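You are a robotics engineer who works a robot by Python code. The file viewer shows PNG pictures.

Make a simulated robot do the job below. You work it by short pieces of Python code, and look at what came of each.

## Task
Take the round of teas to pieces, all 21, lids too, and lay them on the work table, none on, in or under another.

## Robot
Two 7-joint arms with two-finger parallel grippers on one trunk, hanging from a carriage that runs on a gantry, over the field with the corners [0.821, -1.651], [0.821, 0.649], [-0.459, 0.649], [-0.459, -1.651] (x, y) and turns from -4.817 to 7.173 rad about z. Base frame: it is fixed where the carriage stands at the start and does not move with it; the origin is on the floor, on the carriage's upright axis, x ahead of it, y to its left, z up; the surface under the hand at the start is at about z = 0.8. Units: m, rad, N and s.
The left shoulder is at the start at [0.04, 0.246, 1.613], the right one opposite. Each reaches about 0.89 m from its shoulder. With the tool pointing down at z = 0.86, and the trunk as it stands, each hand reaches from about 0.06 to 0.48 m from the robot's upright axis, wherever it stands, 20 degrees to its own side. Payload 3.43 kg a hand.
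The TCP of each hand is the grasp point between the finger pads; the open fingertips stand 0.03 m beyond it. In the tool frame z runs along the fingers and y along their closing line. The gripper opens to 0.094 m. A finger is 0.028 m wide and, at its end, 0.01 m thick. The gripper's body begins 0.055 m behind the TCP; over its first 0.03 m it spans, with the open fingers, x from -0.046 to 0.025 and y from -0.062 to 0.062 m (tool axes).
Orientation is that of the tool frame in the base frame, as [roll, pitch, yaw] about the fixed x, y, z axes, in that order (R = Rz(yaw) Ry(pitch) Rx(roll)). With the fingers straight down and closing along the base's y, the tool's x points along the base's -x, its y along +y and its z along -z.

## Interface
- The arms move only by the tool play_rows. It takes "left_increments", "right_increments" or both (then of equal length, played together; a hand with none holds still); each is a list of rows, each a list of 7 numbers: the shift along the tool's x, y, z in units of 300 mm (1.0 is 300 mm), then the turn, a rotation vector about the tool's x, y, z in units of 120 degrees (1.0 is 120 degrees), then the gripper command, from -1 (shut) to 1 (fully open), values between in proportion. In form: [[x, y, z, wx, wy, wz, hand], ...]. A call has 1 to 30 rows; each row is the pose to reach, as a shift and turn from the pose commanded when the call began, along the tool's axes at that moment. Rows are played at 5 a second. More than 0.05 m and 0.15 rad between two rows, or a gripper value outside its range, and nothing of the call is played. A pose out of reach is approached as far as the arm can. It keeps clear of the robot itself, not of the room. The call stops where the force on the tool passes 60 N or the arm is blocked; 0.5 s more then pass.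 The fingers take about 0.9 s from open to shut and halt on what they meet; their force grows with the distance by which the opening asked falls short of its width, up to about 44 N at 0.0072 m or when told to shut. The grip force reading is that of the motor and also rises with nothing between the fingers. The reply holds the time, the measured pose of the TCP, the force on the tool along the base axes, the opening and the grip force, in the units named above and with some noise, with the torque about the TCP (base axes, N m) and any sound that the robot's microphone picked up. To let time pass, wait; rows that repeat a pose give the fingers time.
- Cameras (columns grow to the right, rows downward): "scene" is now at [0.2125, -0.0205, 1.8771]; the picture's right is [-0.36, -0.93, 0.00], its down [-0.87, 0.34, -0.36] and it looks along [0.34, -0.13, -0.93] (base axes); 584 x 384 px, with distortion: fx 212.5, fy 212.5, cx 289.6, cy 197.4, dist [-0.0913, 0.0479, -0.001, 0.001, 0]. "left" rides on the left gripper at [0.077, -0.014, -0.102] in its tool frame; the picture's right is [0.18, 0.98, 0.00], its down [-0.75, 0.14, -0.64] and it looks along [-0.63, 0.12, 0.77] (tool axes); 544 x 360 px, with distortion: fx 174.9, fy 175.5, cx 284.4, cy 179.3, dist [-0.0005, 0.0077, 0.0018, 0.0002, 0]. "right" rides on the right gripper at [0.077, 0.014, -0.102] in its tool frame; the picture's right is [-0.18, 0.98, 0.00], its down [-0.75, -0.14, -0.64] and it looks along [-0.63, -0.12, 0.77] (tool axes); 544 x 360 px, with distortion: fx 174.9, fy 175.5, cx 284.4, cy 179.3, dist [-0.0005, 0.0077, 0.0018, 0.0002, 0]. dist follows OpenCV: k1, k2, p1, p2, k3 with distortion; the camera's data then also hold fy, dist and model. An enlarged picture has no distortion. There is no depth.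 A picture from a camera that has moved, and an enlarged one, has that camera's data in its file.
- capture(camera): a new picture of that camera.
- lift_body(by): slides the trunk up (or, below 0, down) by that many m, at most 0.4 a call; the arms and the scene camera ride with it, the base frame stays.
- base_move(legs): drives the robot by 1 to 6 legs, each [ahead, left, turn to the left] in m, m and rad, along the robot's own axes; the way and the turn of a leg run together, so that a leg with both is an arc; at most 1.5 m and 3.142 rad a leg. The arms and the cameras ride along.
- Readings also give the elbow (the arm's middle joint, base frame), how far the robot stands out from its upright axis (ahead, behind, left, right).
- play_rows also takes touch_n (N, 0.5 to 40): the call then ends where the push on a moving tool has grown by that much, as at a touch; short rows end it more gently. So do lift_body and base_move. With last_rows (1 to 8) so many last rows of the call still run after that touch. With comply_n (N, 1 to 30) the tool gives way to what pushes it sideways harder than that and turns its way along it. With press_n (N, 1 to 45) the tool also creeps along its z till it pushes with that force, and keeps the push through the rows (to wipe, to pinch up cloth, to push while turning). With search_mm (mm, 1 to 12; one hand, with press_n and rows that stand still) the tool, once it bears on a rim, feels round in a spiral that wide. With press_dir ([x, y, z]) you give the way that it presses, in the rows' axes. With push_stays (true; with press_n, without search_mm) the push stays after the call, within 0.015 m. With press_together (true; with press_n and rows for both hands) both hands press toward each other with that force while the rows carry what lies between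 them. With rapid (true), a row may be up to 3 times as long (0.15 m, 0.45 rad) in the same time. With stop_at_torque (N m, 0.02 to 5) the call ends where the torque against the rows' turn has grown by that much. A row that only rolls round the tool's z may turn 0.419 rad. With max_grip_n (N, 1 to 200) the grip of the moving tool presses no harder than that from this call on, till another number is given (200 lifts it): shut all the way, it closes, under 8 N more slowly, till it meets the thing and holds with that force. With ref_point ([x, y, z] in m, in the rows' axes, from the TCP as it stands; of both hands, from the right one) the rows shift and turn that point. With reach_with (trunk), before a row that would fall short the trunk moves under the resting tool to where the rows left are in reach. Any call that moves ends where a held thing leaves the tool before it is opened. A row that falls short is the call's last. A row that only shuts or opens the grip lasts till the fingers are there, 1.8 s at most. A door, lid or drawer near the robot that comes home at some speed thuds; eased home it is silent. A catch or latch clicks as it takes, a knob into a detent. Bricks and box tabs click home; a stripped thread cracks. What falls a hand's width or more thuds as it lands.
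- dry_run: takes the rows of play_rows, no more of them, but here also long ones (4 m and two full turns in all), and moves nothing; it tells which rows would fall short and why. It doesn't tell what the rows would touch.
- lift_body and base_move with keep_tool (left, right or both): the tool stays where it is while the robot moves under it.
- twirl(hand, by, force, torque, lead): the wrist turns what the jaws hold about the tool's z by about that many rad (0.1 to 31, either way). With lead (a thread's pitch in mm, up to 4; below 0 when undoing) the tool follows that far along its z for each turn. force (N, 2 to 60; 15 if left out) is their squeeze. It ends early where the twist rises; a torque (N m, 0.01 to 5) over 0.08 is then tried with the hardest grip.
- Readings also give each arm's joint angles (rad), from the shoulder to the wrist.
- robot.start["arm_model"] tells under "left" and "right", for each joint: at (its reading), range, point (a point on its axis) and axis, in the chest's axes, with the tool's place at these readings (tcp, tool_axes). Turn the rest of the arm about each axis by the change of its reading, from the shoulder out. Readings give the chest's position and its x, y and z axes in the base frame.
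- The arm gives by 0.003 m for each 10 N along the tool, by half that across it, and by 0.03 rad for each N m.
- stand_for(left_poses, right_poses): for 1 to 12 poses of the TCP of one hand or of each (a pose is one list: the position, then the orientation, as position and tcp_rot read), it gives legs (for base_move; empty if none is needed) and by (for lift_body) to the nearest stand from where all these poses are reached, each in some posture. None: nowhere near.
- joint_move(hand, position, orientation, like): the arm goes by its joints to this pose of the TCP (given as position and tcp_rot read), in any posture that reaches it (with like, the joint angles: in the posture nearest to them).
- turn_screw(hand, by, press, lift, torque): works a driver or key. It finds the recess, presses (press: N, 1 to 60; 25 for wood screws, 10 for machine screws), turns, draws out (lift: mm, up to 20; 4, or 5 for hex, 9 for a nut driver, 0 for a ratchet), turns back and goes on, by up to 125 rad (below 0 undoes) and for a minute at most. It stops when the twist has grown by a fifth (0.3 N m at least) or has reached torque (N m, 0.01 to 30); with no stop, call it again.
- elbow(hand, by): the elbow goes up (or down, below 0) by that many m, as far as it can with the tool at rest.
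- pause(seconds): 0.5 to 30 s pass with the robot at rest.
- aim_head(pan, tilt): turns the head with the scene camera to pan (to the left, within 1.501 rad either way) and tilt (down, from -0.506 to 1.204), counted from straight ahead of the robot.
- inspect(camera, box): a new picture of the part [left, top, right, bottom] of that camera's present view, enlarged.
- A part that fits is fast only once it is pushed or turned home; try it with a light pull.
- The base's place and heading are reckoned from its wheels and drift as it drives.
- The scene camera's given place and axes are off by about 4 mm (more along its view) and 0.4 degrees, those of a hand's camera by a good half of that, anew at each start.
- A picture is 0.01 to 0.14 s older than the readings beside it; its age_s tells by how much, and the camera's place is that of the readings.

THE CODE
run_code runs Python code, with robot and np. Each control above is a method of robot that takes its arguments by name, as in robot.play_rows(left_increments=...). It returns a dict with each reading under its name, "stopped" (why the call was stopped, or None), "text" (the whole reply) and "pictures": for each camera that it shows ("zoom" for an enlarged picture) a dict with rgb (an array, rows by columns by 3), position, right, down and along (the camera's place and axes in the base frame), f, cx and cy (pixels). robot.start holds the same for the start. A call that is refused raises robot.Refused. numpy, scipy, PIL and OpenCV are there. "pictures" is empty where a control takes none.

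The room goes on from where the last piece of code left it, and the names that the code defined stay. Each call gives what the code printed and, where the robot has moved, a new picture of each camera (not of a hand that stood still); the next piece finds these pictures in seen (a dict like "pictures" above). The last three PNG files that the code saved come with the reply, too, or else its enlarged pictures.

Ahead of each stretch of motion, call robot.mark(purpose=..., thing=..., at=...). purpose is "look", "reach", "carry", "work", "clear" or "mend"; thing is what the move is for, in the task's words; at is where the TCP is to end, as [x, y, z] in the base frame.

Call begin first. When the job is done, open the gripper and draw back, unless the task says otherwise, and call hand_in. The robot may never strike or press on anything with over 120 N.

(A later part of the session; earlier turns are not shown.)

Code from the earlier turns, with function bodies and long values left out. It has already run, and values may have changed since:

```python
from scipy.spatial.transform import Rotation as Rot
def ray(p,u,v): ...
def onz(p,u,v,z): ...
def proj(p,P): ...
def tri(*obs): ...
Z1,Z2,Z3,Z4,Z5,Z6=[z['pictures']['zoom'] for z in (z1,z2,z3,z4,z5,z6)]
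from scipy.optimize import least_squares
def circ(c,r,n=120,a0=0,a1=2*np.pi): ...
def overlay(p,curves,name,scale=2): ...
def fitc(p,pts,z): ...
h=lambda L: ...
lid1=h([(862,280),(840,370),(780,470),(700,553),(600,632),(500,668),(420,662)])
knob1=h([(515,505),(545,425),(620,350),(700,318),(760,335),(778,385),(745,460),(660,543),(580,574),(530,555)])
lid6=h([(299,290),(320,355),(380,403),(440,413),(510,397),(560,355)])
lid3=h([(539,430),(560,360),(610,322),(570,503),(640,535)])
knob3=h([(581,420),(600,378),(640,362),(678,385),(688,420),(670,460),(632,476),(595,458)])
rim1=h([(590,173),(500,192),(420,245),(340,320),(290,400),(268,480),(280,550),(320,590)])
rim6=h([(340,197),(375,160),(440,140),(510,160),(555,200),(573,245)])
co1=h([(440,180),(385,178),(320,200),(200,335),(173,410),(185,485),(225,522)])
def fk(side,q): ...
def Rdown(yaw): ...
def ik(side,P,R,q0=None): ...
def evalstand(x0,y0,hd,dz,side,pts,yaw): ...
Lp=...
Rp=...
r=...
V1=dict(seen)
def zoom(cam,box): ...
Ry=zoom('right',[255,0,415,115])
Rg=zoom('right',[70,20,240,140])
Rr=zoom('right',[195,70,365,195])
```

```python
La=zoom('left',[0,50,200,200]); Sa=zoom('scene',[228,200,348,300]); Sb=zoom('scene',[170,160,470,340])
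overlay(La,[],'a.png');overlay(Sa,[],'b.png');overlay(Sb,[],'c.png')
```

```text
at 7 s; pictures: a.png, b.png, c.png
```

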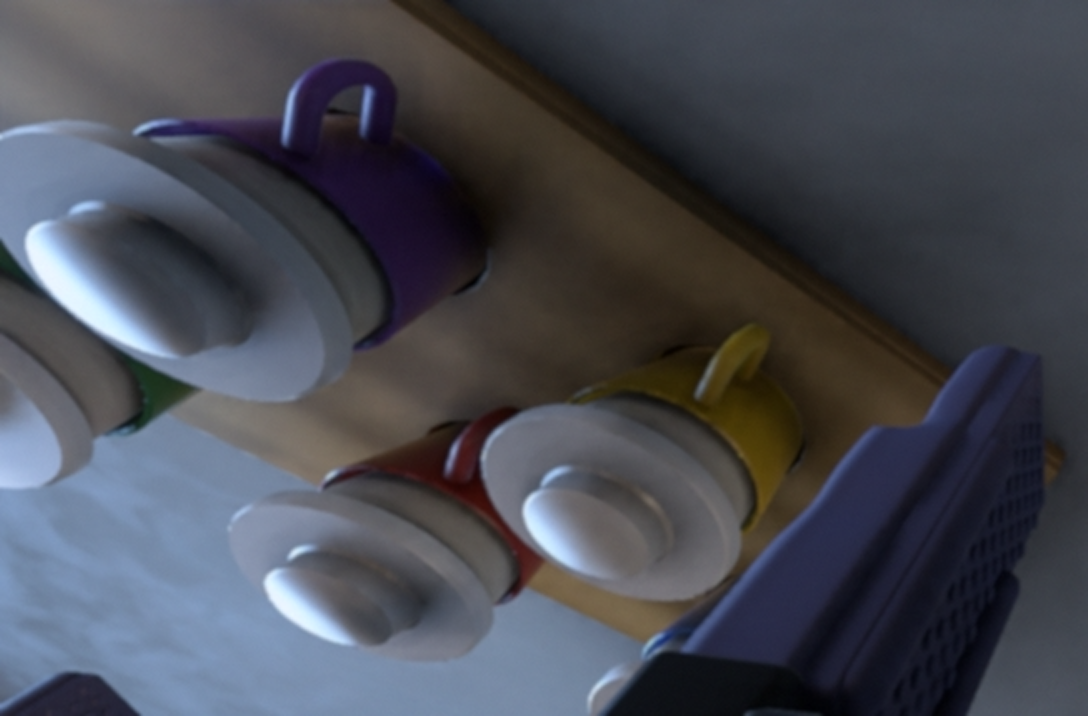

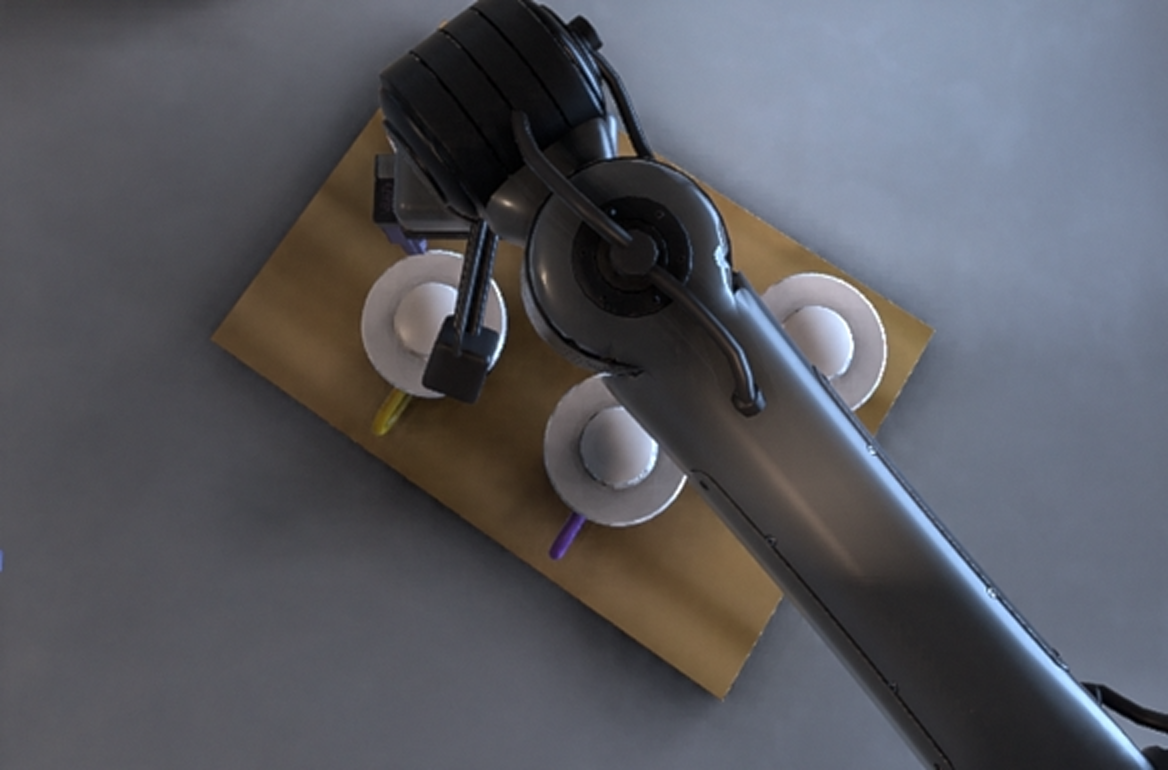

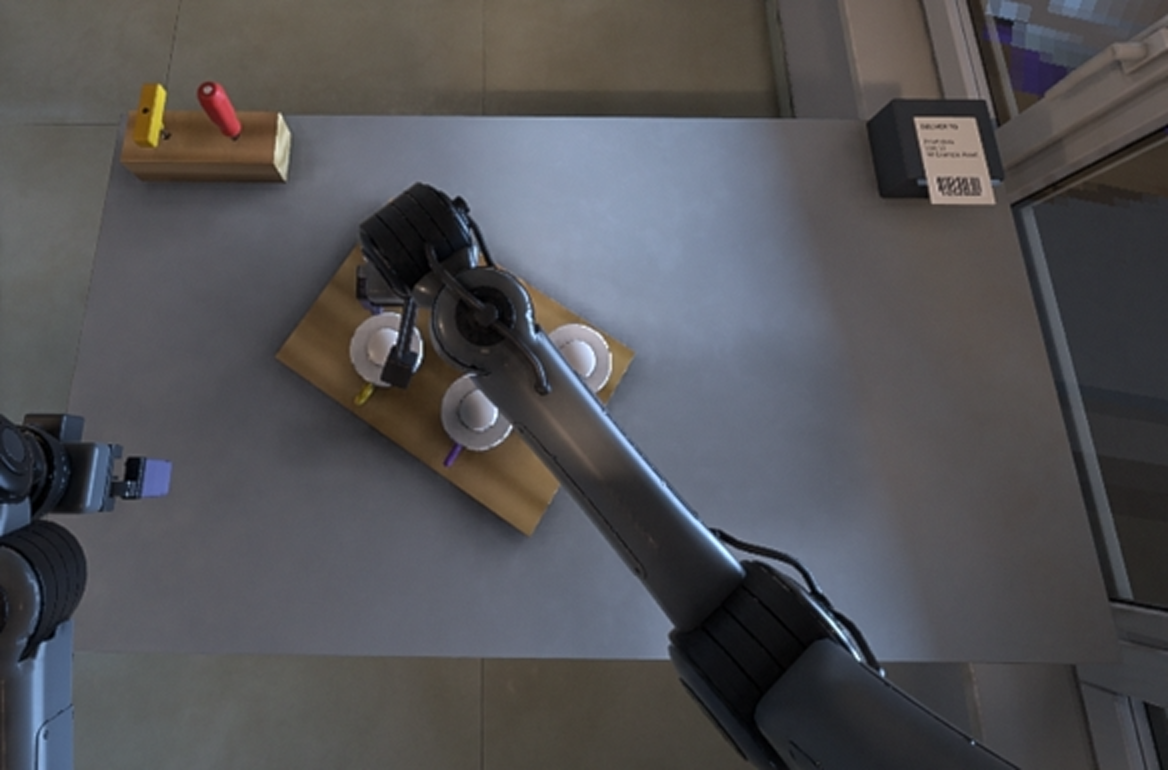

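```python
print('table',[onz(Sb,*q,0.8)[:2] for q in h([(125,114),(870,118),(1115,658),(75,651),(70,410),(1012,205)])])
print('tray',[onz(Sa,*q,0.812)[:2] for q in h([(211,339),(723,700),(935,329),(443,22)])])
print('tray corner B',tri((Sa,*h([(211,339)])[0]),(Ry,*h([(1105,240)])[0]),(La,*h([(1052,443)])[0])))
yl_R=h([(241,440),(250,520),(300,620),(370,670),(450,687),(540,668),(620,615),(690,520),(730,400),(727,300)])
yl_L=h([(481,460),(495,510),(545,565),(620,597),(670,602)])
yl_S=h([(361,325),(375,280),(410,255),(372,365),(405,392),(505,310)])
rd_R=h([(154,345),(165,400),(270,510),(350,527),(420,515),(480,475),(507,410)])
rd_L=h([(229,535),(245,575),(300,625),(360,652),(420,661)])
gr_R=h([(183,340),(200,420),(260,520),(340,600),(440,655),(530,668)])
bl_R=h([(643,540),(655,590),(700,640),(770,662),(850,650),(905,618)])
pu_S=h([(544,450),(555,410),(585,381),(555,490),(585,518),(620,526),(660,513),(683,485)])
pu_R=h([(580,0),(640,100),(720,185),(800,240),(890,262),(980,240),(1050,185)])
for z in (0.885,0.89,0.895,0.9):
    f=lambda *a:[(c[:2],round(float(r),4)) for c,r,s in [fitc(p,q,z) for p,q in a]]
    print(z,'yel',f((Ry,yl_R),(La,yl_L),(Sa,yl_S)))
    print('   red',f((Rr,rd_R),(La,rd_L)),'pur',f((Rg,pu_R),(Sa,pu_S)))
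    print('   gr',f((Rg,gr_R)),'bl',f((Rr,bl_R)))
```

```text
table [array([0.0377, 0.6251]), array([1.0577, 0.6266]), array([ 1.2076, -0.0138]), array([ 0.0892, -0.0156]), array([0.0364, 0.2342]), array([1.2215, 0.5018])]
tray [array([0.2782, 0.2963]), array([0.5812, 0.1009]), array([0.713 , 0.3054]), array([0.4088, 0.4993])]
tray corner B (array([0.2781, 0.2893, 0.8096]), [0.0072, 0.0041, 0.0085])
0.885 yel [(array([0.4172, 0.2893]), 0.0418), (array([0.4317, 0.3022]), 0.0401), (array([0.4186, 0.2957]), 0.0404)]
   red [(array([0.5303, 0.3477]), 0.0418), (array([0.5449, 0.3595]), 0.0386)] pur [(array([0.5239, 0.2205]), 0.0422), (array([0.5215, 0.2286]), 0.0398)]
   gr [(array([0.6401, 0.2798]), 0.0406)] bl [(array([0.4212, 0.4152]), 0.0426)]
0.89 yel [(array([0.4181, 0.2885]), 0.0409), (array([0.4274, 0.2981]), 0.0394), (array([0.4191, 0.2949]), 0.0402)]
   red [(array([0.5286, 0.3455]), 0.0409), (array([0.5386, 0.3543]), 0.0378)] pur [(array([0.5223, 0.2211]), 0.0412), (array([0.5215, 0.2282]), 0.0396)]
   gr [(array([0.6359, 0.2792]), 0.0397)] bl [(array([0.422 , 0.4115]), 0.0416)]
0.895 yel [(array([0.4189, 0.2876]), 0.04), (array([0.4232, 0.2939]), 0.0386), (array([0.4196, 0.2941]), 0.04)]
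   red [(array([0.5269, 0.3433]), 0.04), (array([0.5322, 0.3491]), 0.0371)] pur [(array([0.5208, 0.2218]), 0.0403), (array([0.5214, 0.2277]), 0.0394)]
   gr [(array([0.6317, 0.2785]), 0.0388)] bl [(array([0.4227, 0.4078]), 0.0406)]
0.9 yel [(array([0.4198, 0.2867]), 0.039), (array([0.4189, 0.2898]), 0.0379), (array([0.4201, 0.2933]), 0.0397)]
   red [(array([0.5252, 0.3411]), 0.039), (array([0.5259, 0.3439]), 0.0364)] pur [(array([0.5192, 0.2225]), 0.0393), (array([0.5214, 0.2273]), 0.0392)]
   gr [(array([0.6276, 0.2778]), 0.0379)] bl [(array([0.4235, 0.4041]), 0.0397)]
at 7 s; pictures: none, as the robot has not moved
```

```python
from scipy.spatial.transform import Slerp
YAW=np.radians(59); RD=Rdown(YAW)
def pose(r,side): return np.array(r[side+'_position']),Rot.from_euler('xyz',r[side+'_tcp_rot']).as_matrix()
CMD={s:dict(p=pose(r,s)[0],R=pose(r,s)[1],g=1.0) for s in ('left','right')}
G=lambda w: float(np.clip(2*w/0.094-1,-1,1))
def smooth(pts,rad=0.06):
    pts=[np.array(p,float) for p in pts]; out=[pts[0]]
    for i in range(1,len(pts)-1):
        a,b,c=pts[i-1:i+2]; la,lc=np.linalg.norm(b-a),np.linalg.norm(c-b)
        ri=rad[i-1] if hasattr(rad,'__len__') else rad
        ra=min(ri,la*(1 if i==1 else .5)); rc=min(ri,lc*(1 if i==len(pts)-2 else .5))
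        p0=b+(a-b)/la*ra; p2=b+(c-b)/lc*rc
        for t in np.linspace(0,1,15): out.append((1-t)**2*p0+2*t*(1-t)*b+t*t*p2)
    out.append(pts[-1]); return np.array(out)
def sample(curve,vmax=0.042,v0=0.008,v1=0.006,acc=0.011,nmin=1):
    s=np.r_[0,np.cumsum(np.linalg.norm(np.diff(curve,axis=0),axis=1))]; L=s[-1]
    n=nmin
    while True:
        k=np.arange(n); st=np.minimum(vmax,np.minimum(v0+acc*k,v1+acc*k[::-1]))
        if st.sum()>=L: break
        n+=1
    ss=np.cumsum(st)/st.sum()*L
    return np.stack([np.interp(ss,s,curve[:,i]) for i in range(3)],1), ss/max(L,1e-9)
def torows(side,P,Rs,gs):
    c=CMD[side]
    return [[*map(float,c['R'].T@(p-c['p'])/0.3),*map(float,Rot.from_matrix(c['R'].T@R).as_rotvec()/np.radians(120)),float(g)] for p,R,g in zip(P,Rs,gs)]
def brief(r,side):
    print(side,'t',r['time'],'p',r[side+'_position'],'rot',r[side+'_tcp_rot'],'F',r[side+'_ft_force'],'w',r[side+'_gripper_width'],'gf',r[side+'_grip_force'],'STOP' if r['stopped'] else '',r['stopped'] or '')
    for l in r['text'].split('\n'):
        if not l.startswith(('time','left_','right_','trunk travel','robot x','stands out','chest','head pan','at ')): print('   >',l)
def play(side,P,Rs,gs,**kw):
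    global last
    rows=torows(side,P,Rs,gs)
    r=robot.play_rows(**{side+'_increments':rows},**kw); last=r
    p,R=pose(r,side)
    if r['stopped'] or np.linalg.norm(p-P[-1])>0.004: CMD[side].update(p=p,R=Rs[-1] if Rot.from_matrix(R.T@Rs[-1]).magnitude()<0.02 else R,g=gs[-1]); r['resync']=True
    else: CMD[side].update(p=np.array(P[-1]),R=Rs[-1],g=gs[-1])
    brief(r,side); return r
def plan(side,wps,R=None,g=None,rad=0.06,rspan=(0,1),gspan=(0,0.8),**kw):
    c=CMD[side]; R=c['R'] if R is None else R; g=c['g'] if g is None else g
    ang=Rot.from_matrix(c['R'].T@R).magnitude(); cur=smooth([c['p']]+list(wps),rad)
    nmin=kw.pop('nmin',1)
    while True:
        P,u=sample(cur,nmin=nmin,**kw)
        fr=np.clip((u-rspan[0])/(rspan[1]-rspan[0]),0,1)
        if np.max(np.diff(np.r_[0,fr]))*ang<0.14: break
        nmin=len(P)+1
    sl=Slerp([0,1],Rot.from_matrix([c['R'],R])); Rs=list(sl(fr).as_matrix())
    gs=c['g']+(g-c['g'])*np.clip((u-gspan[0])/(gspan[1]-gspan[0]),0,1)
    return list(P),Rs,list(gs)
def go(side,wps,R=None,g=None,pk={},**kw):
    return play(side,*plan(side,wps,R,g,**kw),**pk)
T=dict(red=np.array([0.527,0.343]),green=np.array([0.632,0.2785]),purple=np.array([0.521,0.222]),yellow=np.array([0.419,0.288]),blue=np.array([0.423,0.408]))
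robot.mark(purpose='reach',thing='lid of the red tea',at=[*T['red'],0.93])
r=go('right',[[*T['red'],0.97]],R=RD,g=G(0.064))
```

```text
right t 9.4 p [0.5271, 0.3426, 0.9706] rot [-3.135, -0.003, -2.112] F [-0.4, 0.4, 0.3] w 0.064 gf 0.1  
   > right joints allow a turn about the tool's z of: [1.92, -5.411]
at 9 s; pictures: scene, right
```

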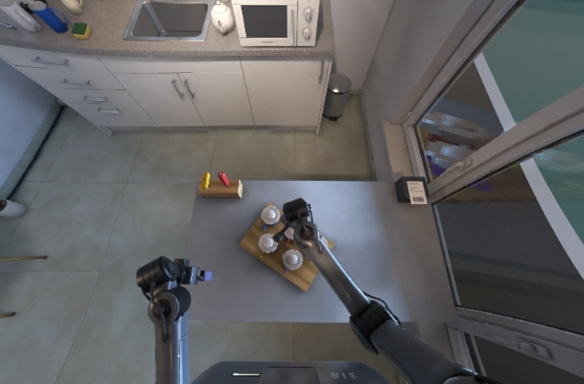

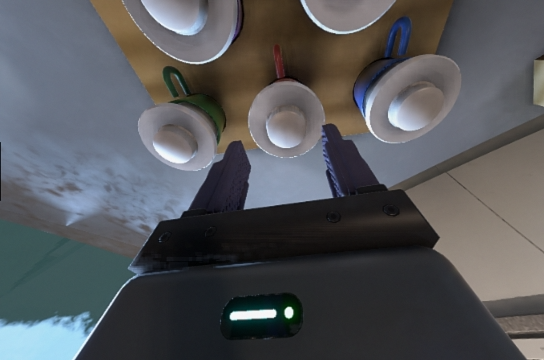

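```python
V2=dict(seen)
R2r=zoom('right',[200,60,370,175]); R2g=zoom('right',[110,55,290,180]); R2b=zoom('right',[310,10,500,150])
overlay(R2r,[],'a.png');overlay(R2g,[],'b.png');overlay(R2b,[],'c.png')
```

```text
at 9 s; pictures: a.png, b.png, c.png
```

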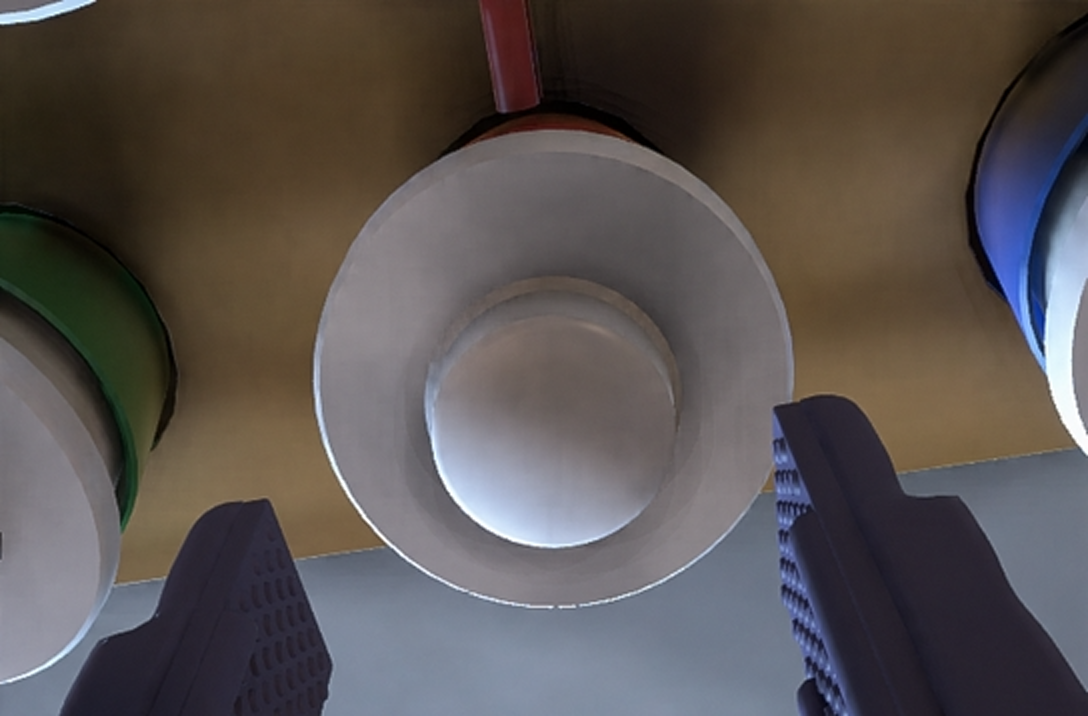

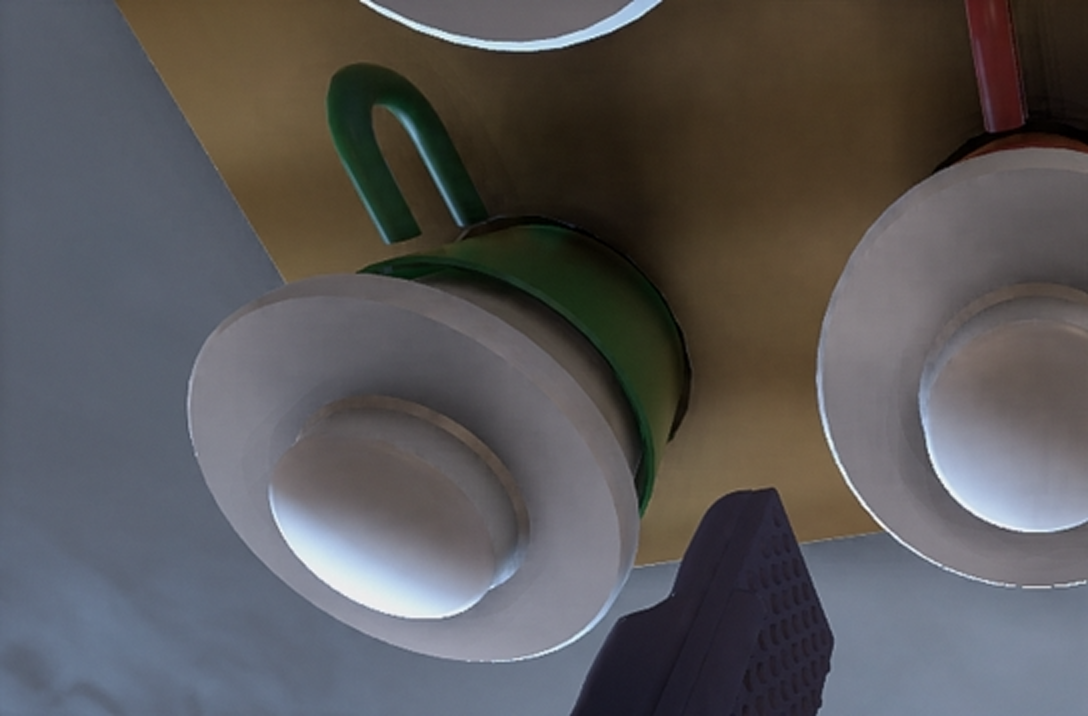

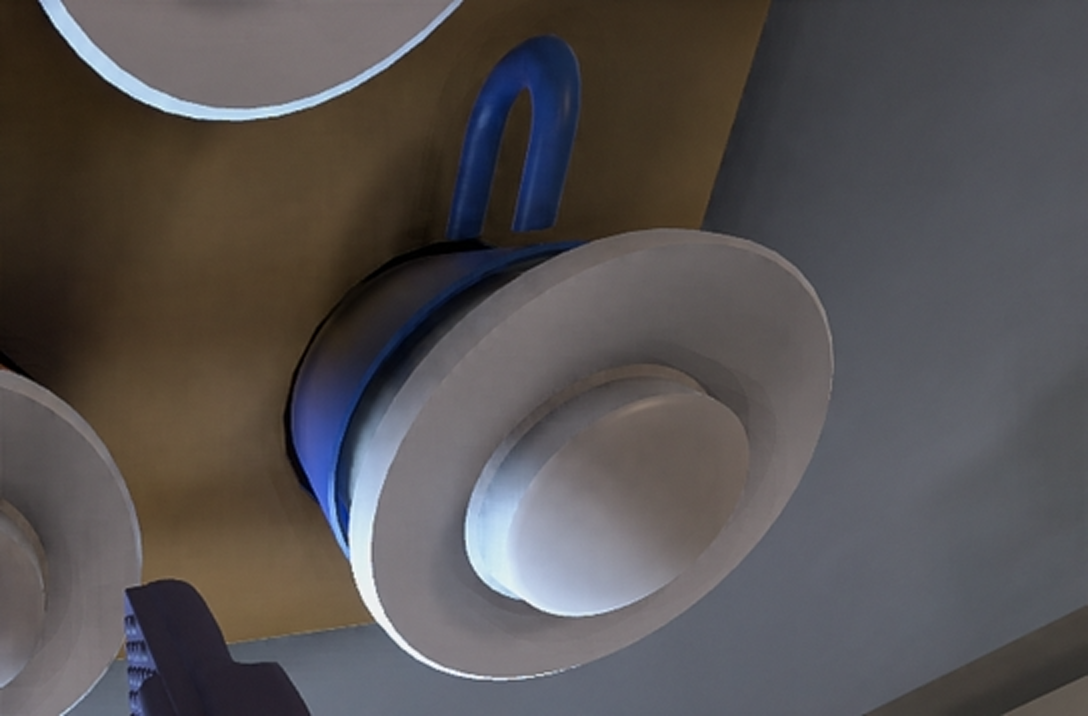

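```python
def fit3(obs,x0):
    def f(x):
        return np.concatenate([np.linalg.norm(np.array([onz(p,u,v,x[2])[:2] for u,v in q])-x[:2],axis=1)-x[3] for p,q in obs])
    s=least_squares(f,x0); return s.x,round(float(np.std(s.fun)),4)
rd_R2=h([(317,400),(345,490),(420,570),(490,600),(555,607),(660,583),(740,520),(790,400),(560,153),(450,178),(690,195)])
rd_R1=rd_R+h([(340,208),(430,245),(250,215)])
print('red lid',fit3([(R2r,rd_R2),(Rr,rd_R1)],[.527,.343,.895,.04]))
gr_R2=h([(190,420),(215,495),(290,585),(390,643),(480,661),(612,540),(580,430),(480,345),(380,308)])
gr_R1=gr_R+h([(654,540),(620,430),(520,315),(420,255)])
print('green lid',fit3([(R2g,gr_R2),(Rg,gr_R1)],[.632,.278,.895,.04]))
bl_R2=h([(832,370),(805,460),(730,560),(630,640),(520,677),(372,550),(400,445),(480,340),(590,265),(690,245)])
print('blue lid',fit3([(R2b,bl_R2),(Rr,bl_R+h([(790,413),(700,450)]))],[.42,.41,.895,.04]))
print('red knob',fit3([(R2r,h([(433,430),(460,503),(550,547),(640,510),(677,430),(555,315),(470,345)])),(Rr,h([(236,400),(260,455),(325,485),(385,470),(415,415),(320,333)]))],[.527,.343,.91,.02]))
print('green knob',fit3([(R2g,h([(270,490),(300,560),(370,608),(430,618),(480,597),(492,560),(440,475),(340,436)])),(Rg,h([(264,430),(290,500),(370,572),(450,598),(495,578),(505,530),(440,430),(320,376)]))],[.632,.278,.91,.02]))
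print('green rim',fit3([(R2g,h([(360,271),(410,255),(480,262),(560,302),(620,365),(650,440),(652,490)])),(Rg,h([(420,229),(470,229),(540,255),(620,315),(680,390),(708,470),(700,540)]))],[.632,.278,.865,.036]))
print('green coaster',fit3([(R2g,h([(465,230),(500,217),(550,217),(620,255),(675,320),(692,380),(675,435)])),(Rg,h([(630,235),(690,270),(745,335),(775,410),(765,470),(733,505)]))],[.632,.278,.815,.033]))
print('blue rim',fit3([(R2b,h([(585,241),(500,268),(420,320),(360,395),(331,470),(335,530)])),(Rr,h([(652,490),(670,440),(720,390),(780,370),(840,375),(893,408)]))],[.42,.41,.865,.036]))
print('blue coaster',fit3([(R2b,h([(470,239),(390,262),(325,320),(292,380),(286,450),(308,488)])),(Rr,h([(655,400),(672,355),(720,318),(770,308),(810,317)]))],[.42,.41,.815,.033]))
# fingertip corners in the tool frame
for p,pts,w,rr in ((Rr,[(219,420),(288,570),(897,298),(897,478)],0.094,V1),(R2r,[(268,499),(332,665),(775,406),(778,590)],0.064,V2)):
    P0,R0=(np.array([0.4682,0.3258,1.0053]),Rot.from_euler('xyz',[3.141,0,-1.564]).as_matrix()) if w>0.09 else pose(last,'right')
    for q,sg in zip(h(pts),(-1,-1,1,1)):
        o,d=ray(p,*q); o=R0.T@(o-P0); d=R0.T@d
        print(w,o+d*(sg*w/2-o[1])/d[1], o+d*(0.03-o[2])/d[2])
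```

```text
red lid (array([0.5207, 0.337 , 0.9101, 0.0362]), 0.001)
green lid (array([0.6276, 0.2773, 0.897 , 0.0388]), 0.0016)
blue lid (array([0.4267, 0.3955, 0.9125, 0.0353]), 0.0011)
red knob (array([0.5165, 0.3323, 0.9338, 0.0163]), 0.0008)
green knob (array([0.6259, 0.2766, 0.9105, 0.0187]), 0.0013)
green rim (array([0.617 , 0.2764, 0.8791, 0.0338]), 0.0013)
green coaster (array([0.6182, 0.2764, 0.8341, 0.0304]), 0.0009)
blue rim (array([0.4258, 0.3977, 0.8837, 0.0336]), 0.0003)
blue coaster (array([0.4267, 0.3946, 0.8424, 0.0287]), 0.0004)
0.094 [ 0.0182 -0.047   0.0242] [ 0.0156 -0.0498  0.03  ]
0.094 [-0.0083 -0.047   0.0242] [-0.0122 -0.0498  0.03  ]
0.094 [0.0163 0.047  0.029 ] [0.0158 0.0473 0.03  ]
0.094 [-0.0107  0.047   0.0268] [-0.0128  0.0478  0.03  ]
0.064 [ 0.0173 -0.032   0.0277] [ 0.0162 -0.0328  0.03  ]
0.064 [-0.0094 -0.032   0.0277] [-0.011  -0.0329  0.03  ]
0.064 [0.0197 0.032  0.023 ] [0.0165 0.033  0.03  ]
0.064 [-0.0102  0.032   0.0298] [-0.0103  0.032   0.03  ]
at 9 s; pictures: none, as the robot has not moved
```

```python
for p in (V2['right'],R2r,R2g,R2b,V1['right'],Ry,Rg,Rr): print(p['position'],p['along'],p['right'],p['f'],p['cx'],p['cy'])
def corr(p,e):
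    B=np.stack([p['right'],p['down'],p['along']],1); B2=B@Rot.from_rotvec(e[3:]).as_matrix()
    q=dict(p); q.update(position=np.array(p['position'])+B@e[:3],right=B2[:,0],down=B2[:,1],along=B2[:,2]); return q
def rays(p,pts):
    pts=np.array(pts,float); x=(pts[:,0]-p['cx'])/p['f']; y=(pts[:,1]-p['cy'])/p['f']
    return np.array(p['along'])+x[:,None]*np.array(p['right'])+y[:,None]*np.array(p['down'])
def onzs(p,pts,z):
    d=rays(p,pts); o=np.array(p['position']); return o+d*((z-o[2])/d[:,2])[:,None]
OBS=[ # cam, frame, picture, kind, tea, points
('right',1,R2r,'lid','red',rd_R2),('right',1,Rr,'lid','red',rd_R1),('left',1,La,'lid','red',rd_L),
('right',1,R2g,'lid','green',gr_R2),('right',1,Rg,'lid','green',gr_R1),
('right',1,R2b,'lid','blue',bl_R2),('right',1,Rr,'lid','blue',bl_R),
('right',1,Ry,'lid','yellow',yl_R),('left',1,La,'lid','yellow',yl_L),('scene',1,Sa,'lid','yellow',yl_S),
('right',1,Rg,'lid','purple',pu_R),('scene',1,Sa,'lid','purple',pu_S),
('right',0,Z1,'lid','yellow',lid1),('left',0,Z6,'lid','yellow',lid6),('scene',0,Z3,'lid','yellow',lid3),
('left',0,Z6,'lid','blue',h([(714,370),(735,430),(790,470),(850,480),(920,460),(965,420)])),('scene',0,Z3,'lid','blue',h([(207,545),(225,480),(280,430),(230,610),(300,647)])),
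('left',0,Z6,'lid','red',h([(457,575),(475,625),(520,657),(575,667),(640,650),(680,620)])),('scene',0,Z3,'lid','red',h([(334,210),(355,145),(410,105),(360,280),(430,309)])),
('left',0,Z6,'lid','purple',h([(80,510),(100,565),(150,600),(215,613),(275,600),(315,570)])),('scene',0,Z3,'lid','purple',h([(649,110),(670,45),(715,8),(675,175),(745,207)])),
('right',1,R2r,'knob','red',h([(433,430),(460,503),(550,547),(640,510),(677,430),(555,315),(470,345)])),('right',1,Rr,'knob','red',h([(236,400),(260,455),(325,485),(385,470),(415,415),(320,333)])),
('right',1,R2g,'knob','green',h([(270,490),(300,560),(370,608),(430,618),(480,597),(492,560),(440,475),(340,436)])),('right',1,Rg,'knob','green',h([(264,430),(290,500),(370,572),(450,598),(495,578),(505,530),(440,430),(320,376)])),
('right',0,Z1,'knob','yellow',knob1),('scene',0,Z3,'knob','yellow',knob3),
('right',1,R2g,'rim','green',h([(360,271),(410,255),(480,262),(560,302),(620,365),(650,440),(652,490)])),('right',1,Rg,'rim','green',h([(420,229),(470,229),(540,255),(620,315),(680,390),(708,470),(700,540)])),
('right',1,R2b,'rim','blue',h([(585,241),(500,268),(420,320),(360,395),(331,470),(335,530)])),('right',1,Rr,'rim','blue',h([(652,490),(670,440),(720,390),(780,370),(840,375),(893,408)])),
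('right',0,Z1,'rim','yellow',rim1),('left',0,Z6,'rim','yellow',rim6),
('right',1,R2g,'co','green',h([(465,230),(500,217),(550,217),(620,255),(675,320),(692,380),(675,435)])),('right',1,Rg,'co','green',h([(630,235),(690,270),(745,335),(775,410),(765,470),(733,505)])),
('right',1,R2b,'co','blue',h([(470,239),(390,262),(325,320),(292,380),(286,450),(308,488)])),('right',1,Rr,'co','blue',h([(655,400),(672,355),(720,318),(770,308),(810,317)])),('right',0,Z1,'co','yellow',co1)]
teas=['red','green','purple','yellow','blue']; kinds=['lid','knob','rim','co']; cams=['right','left','scene']
pics=[]; 
for o in OBS:
    key=(o[0],tuple(np.round(o[2]['position'],2)))
    if key not in pics: pics.append(key)
def unpack(x):
    return dict(zip(cams,x[:18].reshape(3,6))),dict(zip(teas,x[18:28].reshape(5,2))),dict(zip(kinds,x[28:36].reshape(4,2))),x[36:39],dict(zip(pics,x[39:].reshape(-1,6)))
def res(x,show=False):
    E,C,K,D,N=unpack(x); out=[]
    for cam,fr,p,k,t,pts in OBS:
        P=onzs(corr(p,E[cam]+N[(cam,tuple(np.round(p['position'],2)))]),pts,K[k][0])[:,:2]
        if fr==0: P=P+D[:2]+D[2]*np.stack([-(P[:,1]-.3),P[:,0]-.5],1)
        e=np.linalg.norm(P-C[t],axis=1)-K[k][1]; out.append(e/0.001)
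        if show: print(cam,fr,k,t,np.round(e*1000,1))
    out+= [E['right']/([.002]*3+[.004]*3),E['left']/([.002]*3+[.004]*3),E['scene']/([.004]*3+[.007]*3),D/[.008,.008,.01],(x[39:].reshape(-1,6)/([.0007]*3+[.002]*3)).ravel()]
    return np.concatenate(out)
x0=np.r_[np.zeros(18),np.concatenate([T[t] for t in teas]),.895,.04,.91,.019,.865,.036,.815,.033,0,0,0,np.zeros(6*len(pics))]
s=least_squares(res,x0); E,C,K,D,N=unpack(s.x); res(s.x,True)
print(E,C,K,D,N,sep='\n'); print('sd',np.sqrt(np.diag(np.linalg.inv(s.jac.T@s.jac)))[18:36])
```

```text
[0.4751 0.2859 1.0707] [ 0.4313  0.4753 -0.7669] [-0.7455  0.6664 -0.0062] 174.9 284.4 179.3
[0.4751 0.2859 1.0707] [ 0.4313  0.4753 -0.7669] [-0.7455  0.6664 -0.0062] 545.6 270.1 371.6
[0.4751 0.2859 1.0707] [ 0.4313  0.4753 -0.7669] [-0.7455  0.6664 -0.0062] 502.2 512.6 356.2
[0.4751 0.2859 1.0707] [ 0.4313  0.4753 -0.7669] [-0.7455  0.6664 -0.0062] 449.9 -33.6 433.3
[0.4549 0.2499 1.1074] [ 0.1148  0.6312 -0.7671] [-0.9838  0.1791  0.0001] 174.9 284.4 179.3
[0.4549 0.2499 1.1074] [ 0.1148  0.6312 -0.7671] [-0.9838  0.1791  0.0001] 549.8 113.3 560.1
[0.4549 0.2499 1.1074] [ 0.1148  0.6312 -0.7671] [-0.9838  0.1791  0.0001] 523.8 654.4 475.1
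[0.4549 0.2499 1.1074] [ 0.1148  0.6312 -0.7671] [-0.9838  0.1791  0.0001] 502.2 284.7 313.4
right 1 lid red [ 0.1  0.2  0.3  0.1 -0.1  0.2  0.3  0.3 -0.6 -0.7 -0.6]
right 1 lid red [ 0.8  0.8  0.8 -0.2 -0.4  0.4  0.2  0.5  0.7  0.3]
left 1 lid red [-0.7 -1.   0.6 -0.  -1.8]
right 1 lid green [-0.2 -0.6 -0.3 -0.1 -0.3 -2.5 -0.4 -1.2 -1.7]
right 1 lid green [-0.  -0.2 -0.1  0.9  1.1 -0.2 -0.4  0.1 -0.1 -0.5]
right 1 lid blue [ 0.3 -0.6 -2.  -1.1 -0.5 -1.1 -0.8 -0.3  0.2 -0.4]
right 1 lid blue [ 1.7 -0.2 -0.8 -0.3  0.1  0.2]
right 1 lid yellow [ 0.8  0.6  0.5 -0.1 -0.2 -0.1 -0.  -0.   0.8  1.1]
left 1 lid yellow [-0.1 -0.2  1.8  0.3  0.1]
scene 1 lid yellow [0.1 1.  0.6 0.4 0.6 1.2]
right 1 lid purple [ 0.1 -0.2 -0.4  0.2  0.2  0.   0.8]
scene 1 lid purple [ 0.1 -0.1  0.2  0.2  0.1  0.1  0.6  0.4]
right 0 lid yellow [ 0.5 -0.3 -1.4 -2.3 -0.2  0.5  0.3]
left 0 lid yellow [-0.3  0.4  1.6  0.1 -1.5 -1.2]
scene 0 lid yellow [-0.2  1.6  0.3 -1.7  1. ]
left 0 lid blue [ 0.2 -1.8 -0.9  0.5  0.7  0.6]
scene 0 lid blue [-0.7  1.   1.1 -2.2 -0.1]
left 0 lid red [-0.7 -0.8  0.4  0.4 -1.5 -0.5]
scene 0 lid red [-0.1  1.4  0.  -0.3  1.9]
left 0 lid purple [-1.1  0.9  1.6  0.5 -1.5 -0.9]
scene 0 lid purple [0.5 1.1 0.7 0.3 2.4]
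right 1 knob red [-0.  -0.4 -0.1 -0.4  0.4  0.6  0.7]
right 1 knob red [ 0.1  0.6 -0.  -0.5  0.3 -1.2]
right 1 knob green [ 0.1  0.2  0.1 -0.2 -0.3 -0.5 -0.4 -0. ]
right 1 knob green [ 0.1 -0.5 -1.  -0.2 -0.2 -0.5 -0.9  0.2]
right 0 knob yellow [-0.4 -0.2  0.1  0.2  0.3  0.6 -0.3 -0.3  0.2 -0.2]
scene 0 knob yellow [-0.2  0.6  0.3 -0.6  0.8  2.1  1.4 -0.6]
right 1 rim green [-0.2  0.6  1.1  1.3  0.9  0.   0.2]
right 1 rim green [-0.2  0.3  0.2  0.   0.5  0.5  0.2]
right 1 rim blue [ 0.5 -0.9 -0.7 -0.5  0.1 -0.1]
right 1 rim blue [ 0.1 -0.7 -0.3 -0.4 -0.4  0.2]
right 0 rim yellow [-0.4 -0.6 -1.6 -0.7 -0.1  0.3  0.3  0.1]
left 0 rim yellow [-1.  -0.7  0.6  0.1  0.3  1. ]
right 1 co green [-0.3 -0.2  0.3 -0.5 -0.1  0.5  0.4]
right 1 co green [-0.   0.2  0.1  0.9  0.2 -0. ]
right 1 co blue [ 0.2 -0.2 -0.3 -0.   0.  -1.1]
right 1 co blue [-0.1  0.6  0.4  0.2  0. ]
right 0 co yellow [-0.2 -0.1  0.3 -1.1 -0.3 -0.1  0.2]
{'right': array([ 0.0006,  0.0017, -0.0012, -0.0008,  0.0038,  0.0032]), 'left': array([ 0.0002, -0.0002,  0.0014, -0.0002, -0.0006, -0.0005]), 'scene': array([-0.0016, -0.0017,  0.0044, -0.0084, -0.0026, -0.003 ])}
{'red': array([0.5235, 0.3431]), 'green': array([0.625, 0.278]), 'purple': array([0.5184, 0.2237]), 'yellow': array([0.4173, 0.2888]), 'blue': array([0.4217, 0.4085])}
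{'lid': array([0.8994, 0.0388]), 'knob': array([0.9117, 0.0189]), 'rim': array([0.8689, 0.0357]), 'co': array([0.8225, 0.032 ])}
[ 0.0014 -0.0045  0.0033]
{('right', (np.float64(0.48), np.float64(0.29), np.float64(1.07))): array([-0.0003,  0.0007, -0.0001, -0.0014, -0.0005,  0.0003]), ('right', (np.float64(0.45), np.float64(0.25), np.float64(1.11))): array([ 0.0004, -0.0005,  0.0004,  0.0006,  0.0005,  0.0004]), ('left', (np.float64(0.2), np.float64(0.08), np.float64(1.16))): array([ 0.0002, -0.0001, -0.0002,  0.0002, -0.0005, -0.0005]), ('scene', (np.float64(0.51), np.float64(0.15), np.float64(1.78))): array([ 0.    , -0.0001,  0.0002,  0.0009,  0.0003, -0.0002]), ('right', (np.float64(0.31), np.float64(0.06), np.float64(1.21))): array([-0.0001,  0.    , -0.0005,  0.0006,  0.0009,  0.0001]), ('left', (np.float64(0.14), np.float64(0.31), np.float64(1.26))): array([-0.0002,  0.0001,  0.0003, -0.0003,  0.0003,  0.0004]), ('scene', (np.float64(0.21), np.float64(-0.02), np.float64(1.88))): array([-0.0001,  0.    , -0.0001, -0.0015, -0.0005, -0.    ])}
sd [0.0014 0.0015 0.0017 0.0015 0.0014 0.0013 0.0013 0.0014 0.0014 0.0017 0.0022 0.0002 0.0021 0.0002 0.0024 0.0004 0.0026 0.0004]
at 9 s; pictures: none, as the robot has not moved
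```

```python
T={k:v.copy() for k,v in C.items()}
def creep(side,dz,step=0.0012,touch=2.0,**kw):
    c=CMD[side]; n=int(np.ceil(abs(dz)/step))
    P=[c['p']+[0,0,dz*(i+1)/n] for i in range(n)]
    return play(side,P,[c['R']]*n,[c['g']]*n,touch_n=touch,**kw)
r=go('right',[[*T['red'],0.936]],g=G(0.056))
r=creep('right',-0.011)
print(r['text'])
```

```text
right t 10.6 p [0.5244, 0.3426, 0.9361] rot [3.14, 0.003, -2.114] F [-0.3, 0.4, 0.2] w 0.0559 gf 0.1  
   > right joints allow a turn about the tool's z of: [1.047, -6.283]
right t 12.9 p [0.5248, 0.343, 0.9288] rot [3.14, 0.001, -2.114] F [0.0, -1.4, 0.8] w 0.0559 gf 0.4 STOP stopped in row 9 (right hand): the force on the tool changed by as much as was asked; the commanded pose now lies on the row's line, as far along as the tool got
   > right joints allow a turn about the tool's z of: [0.698, -6.283]
   > stopped in row 9 (right hand): the force on the tool changed by as much as was asked; the commanded pose now lies on the row's line, as far along as the tool got
time: 12.9
left_position: [0.1875, 0.1533, 1.0532]
left_tcp_rot: [3.141, -0.001, -1.565]
left_ft_force: [-0.5, 0.1, -0.5]
left_wrist_torque: [-0.01, -0.02, 0.0]
left_gripper_width: 0.0939
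left_grip_force: 0.0
left_joint angles: [-0.597, -0.077, 0.202, 2.321, 0.323, -1.731, -0.529]
left_elbow: [0.286, -0.1897, 1.218]
right_position: [0.5248, 0.343, 0.9288]
right_tcp_rot: [3.14, 0.001, -2.114]
right_ft_force: [0.0, -1.4, 0.8]
right_wrist_torque: [-0.02, 0.02, 0.0]
right_gripper_width: 0.0559
right_grip_force: 0.4
right_joint angles: [0.106, -0.096, -0.576, 1.333, 0.222, -1.471, 0.911]
right_elbow: [0.7073, 0.0379, 1.1835]
right joints allow a turn about the tool's z of: [0.698, -6.283]
trunk travel left (down, up): [-0.668, 0.113]
robot x, y, heading: [0.5145, -0.0657, 1.576]
stands out: [0.456, 0.196, 0.386, 0.309]
chest position: [0.5124, -0.0647, 1.5142]
chest axes: [[-0.0071, 1.0, 0.0], [-1.0, -0.0071, 0.0], [0.0, 0.0, 1.0]]
head pan, tilt: [0.0, 1.201]
stopped in row 9 (right hand): the force on the tool changed by as much as was asked; the commanded pose now lies on the row's line, as far along as the tool got
at 13 s; pictures: scene, right
```

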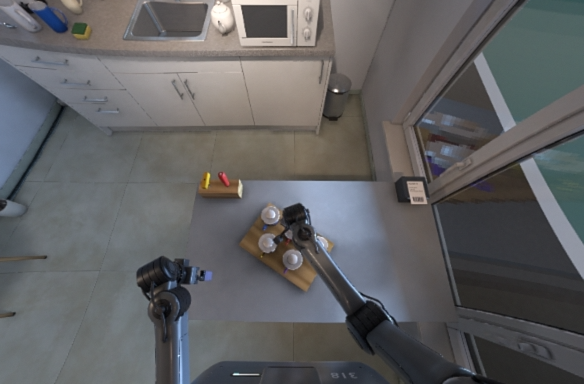

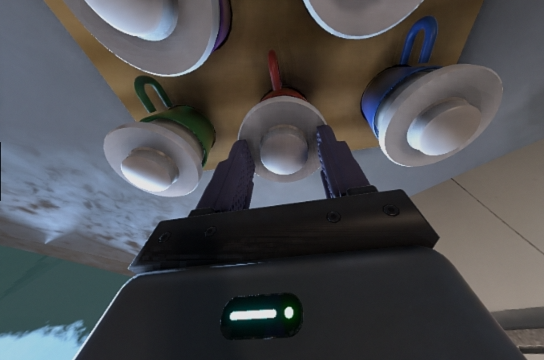

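```python
R3=zoom('right',[205,80,365,200]); R3c=corr(R3,E['right'])
overlay(R3c,[circ([*T['red'],.899],.0388),circ([*T['red'],.9117],.0189,60)],'a.png')
```

```text
at 13 s; pictures: a.png
```

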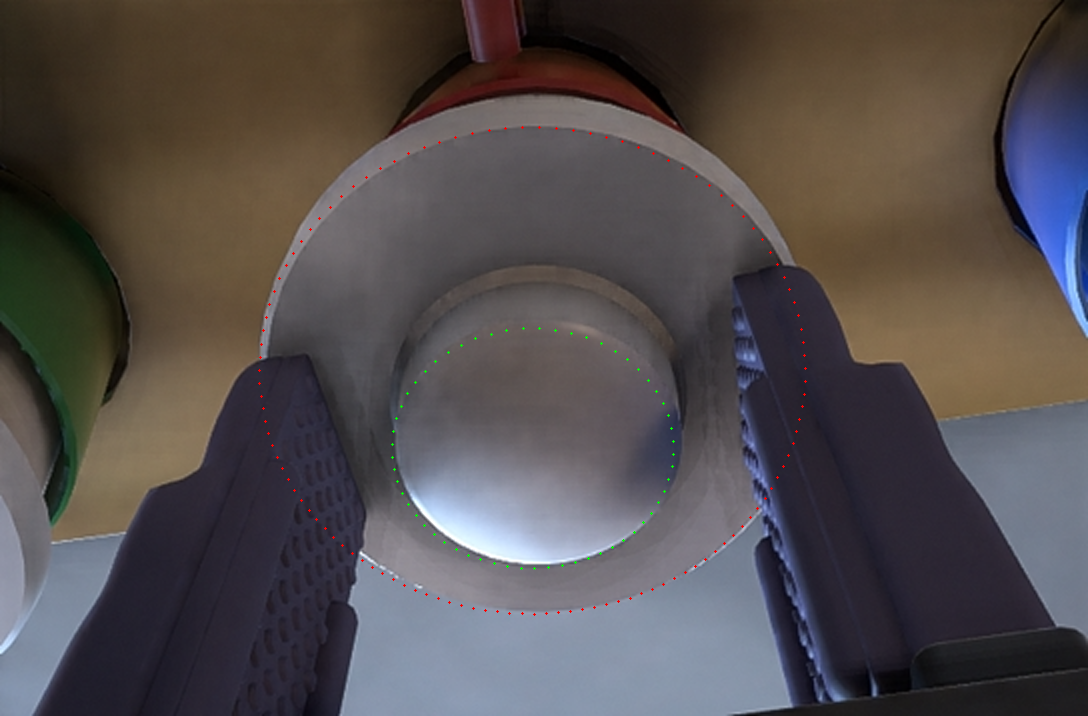

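```python
def grip(side,g,n=1,dz=0.0,**kw):
    c=CMD[side]; return play(side,[c['p']+[0,0,dz]]*n,[c['R']]*n,[g]*n,**kw)
r=grip('right',-1,dz=0.001,max_grip_n=15)
robot.mark(purpose='carry',thing='lid of the red tea',at=[0.71,0.42,0.84])
r=go('right',[CMD['right']['p']+[0,0,0.04]],v0=0.005,v1=0.012)
zoom('right',[205,50,365,200]);
```

```text
right t 14.1 p [0.5235, 0.3428, 0.928] rot [-3.141, 0.003, -2.114] F [-0.2, 0.4, -0.2] w 0.0408 gf 0.2  
   > right joints allow a turn about the tool's z of: [0.698, -6.283]
right t 15.3 p [0.5236, 0.3419, 0.9684] rot [3.14, 0.003, -2.114] F [-0.5, -0.1, -0.7] w 0.0376 gf 12.2  
   > right joints allow a turn about the tool's z of: [1.745, -6.283]
at 15 s; pictures: scene, right, 034_zoom.png
```

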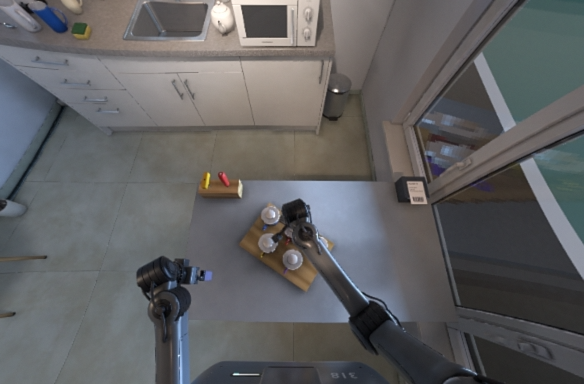

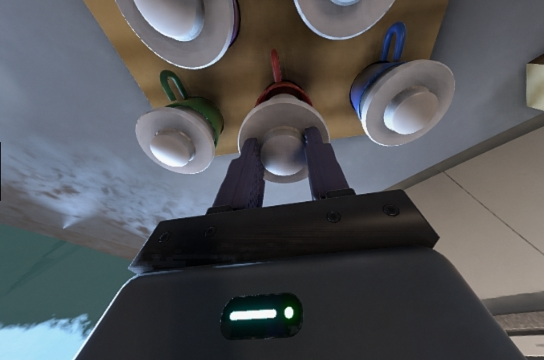

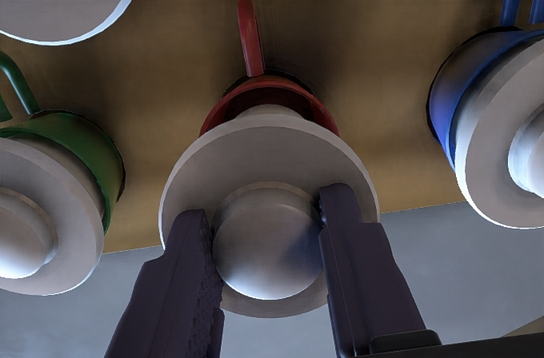

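```python
pl=robot.capture(camera='left')['pictures']['left']
q=proj(pl,[0.5235,0.343,0.90])[0]; print(q)
Lb=zoom('left',[max(0,q[0]-65),q[1]-45,q[0]+65,q[1]+45]); overlay(Lb,[],'a.png')
R4=zoom('right',[235,65,335,135]); overlay(R4,[],'b.png')
S4=zoom('scene',[245,195,345,275]); overlay(S4,[],'c.png')
```

```text
[ 84.2449 173.937 ]
at 15 s; pictures: a.png, b.png, c.png
```

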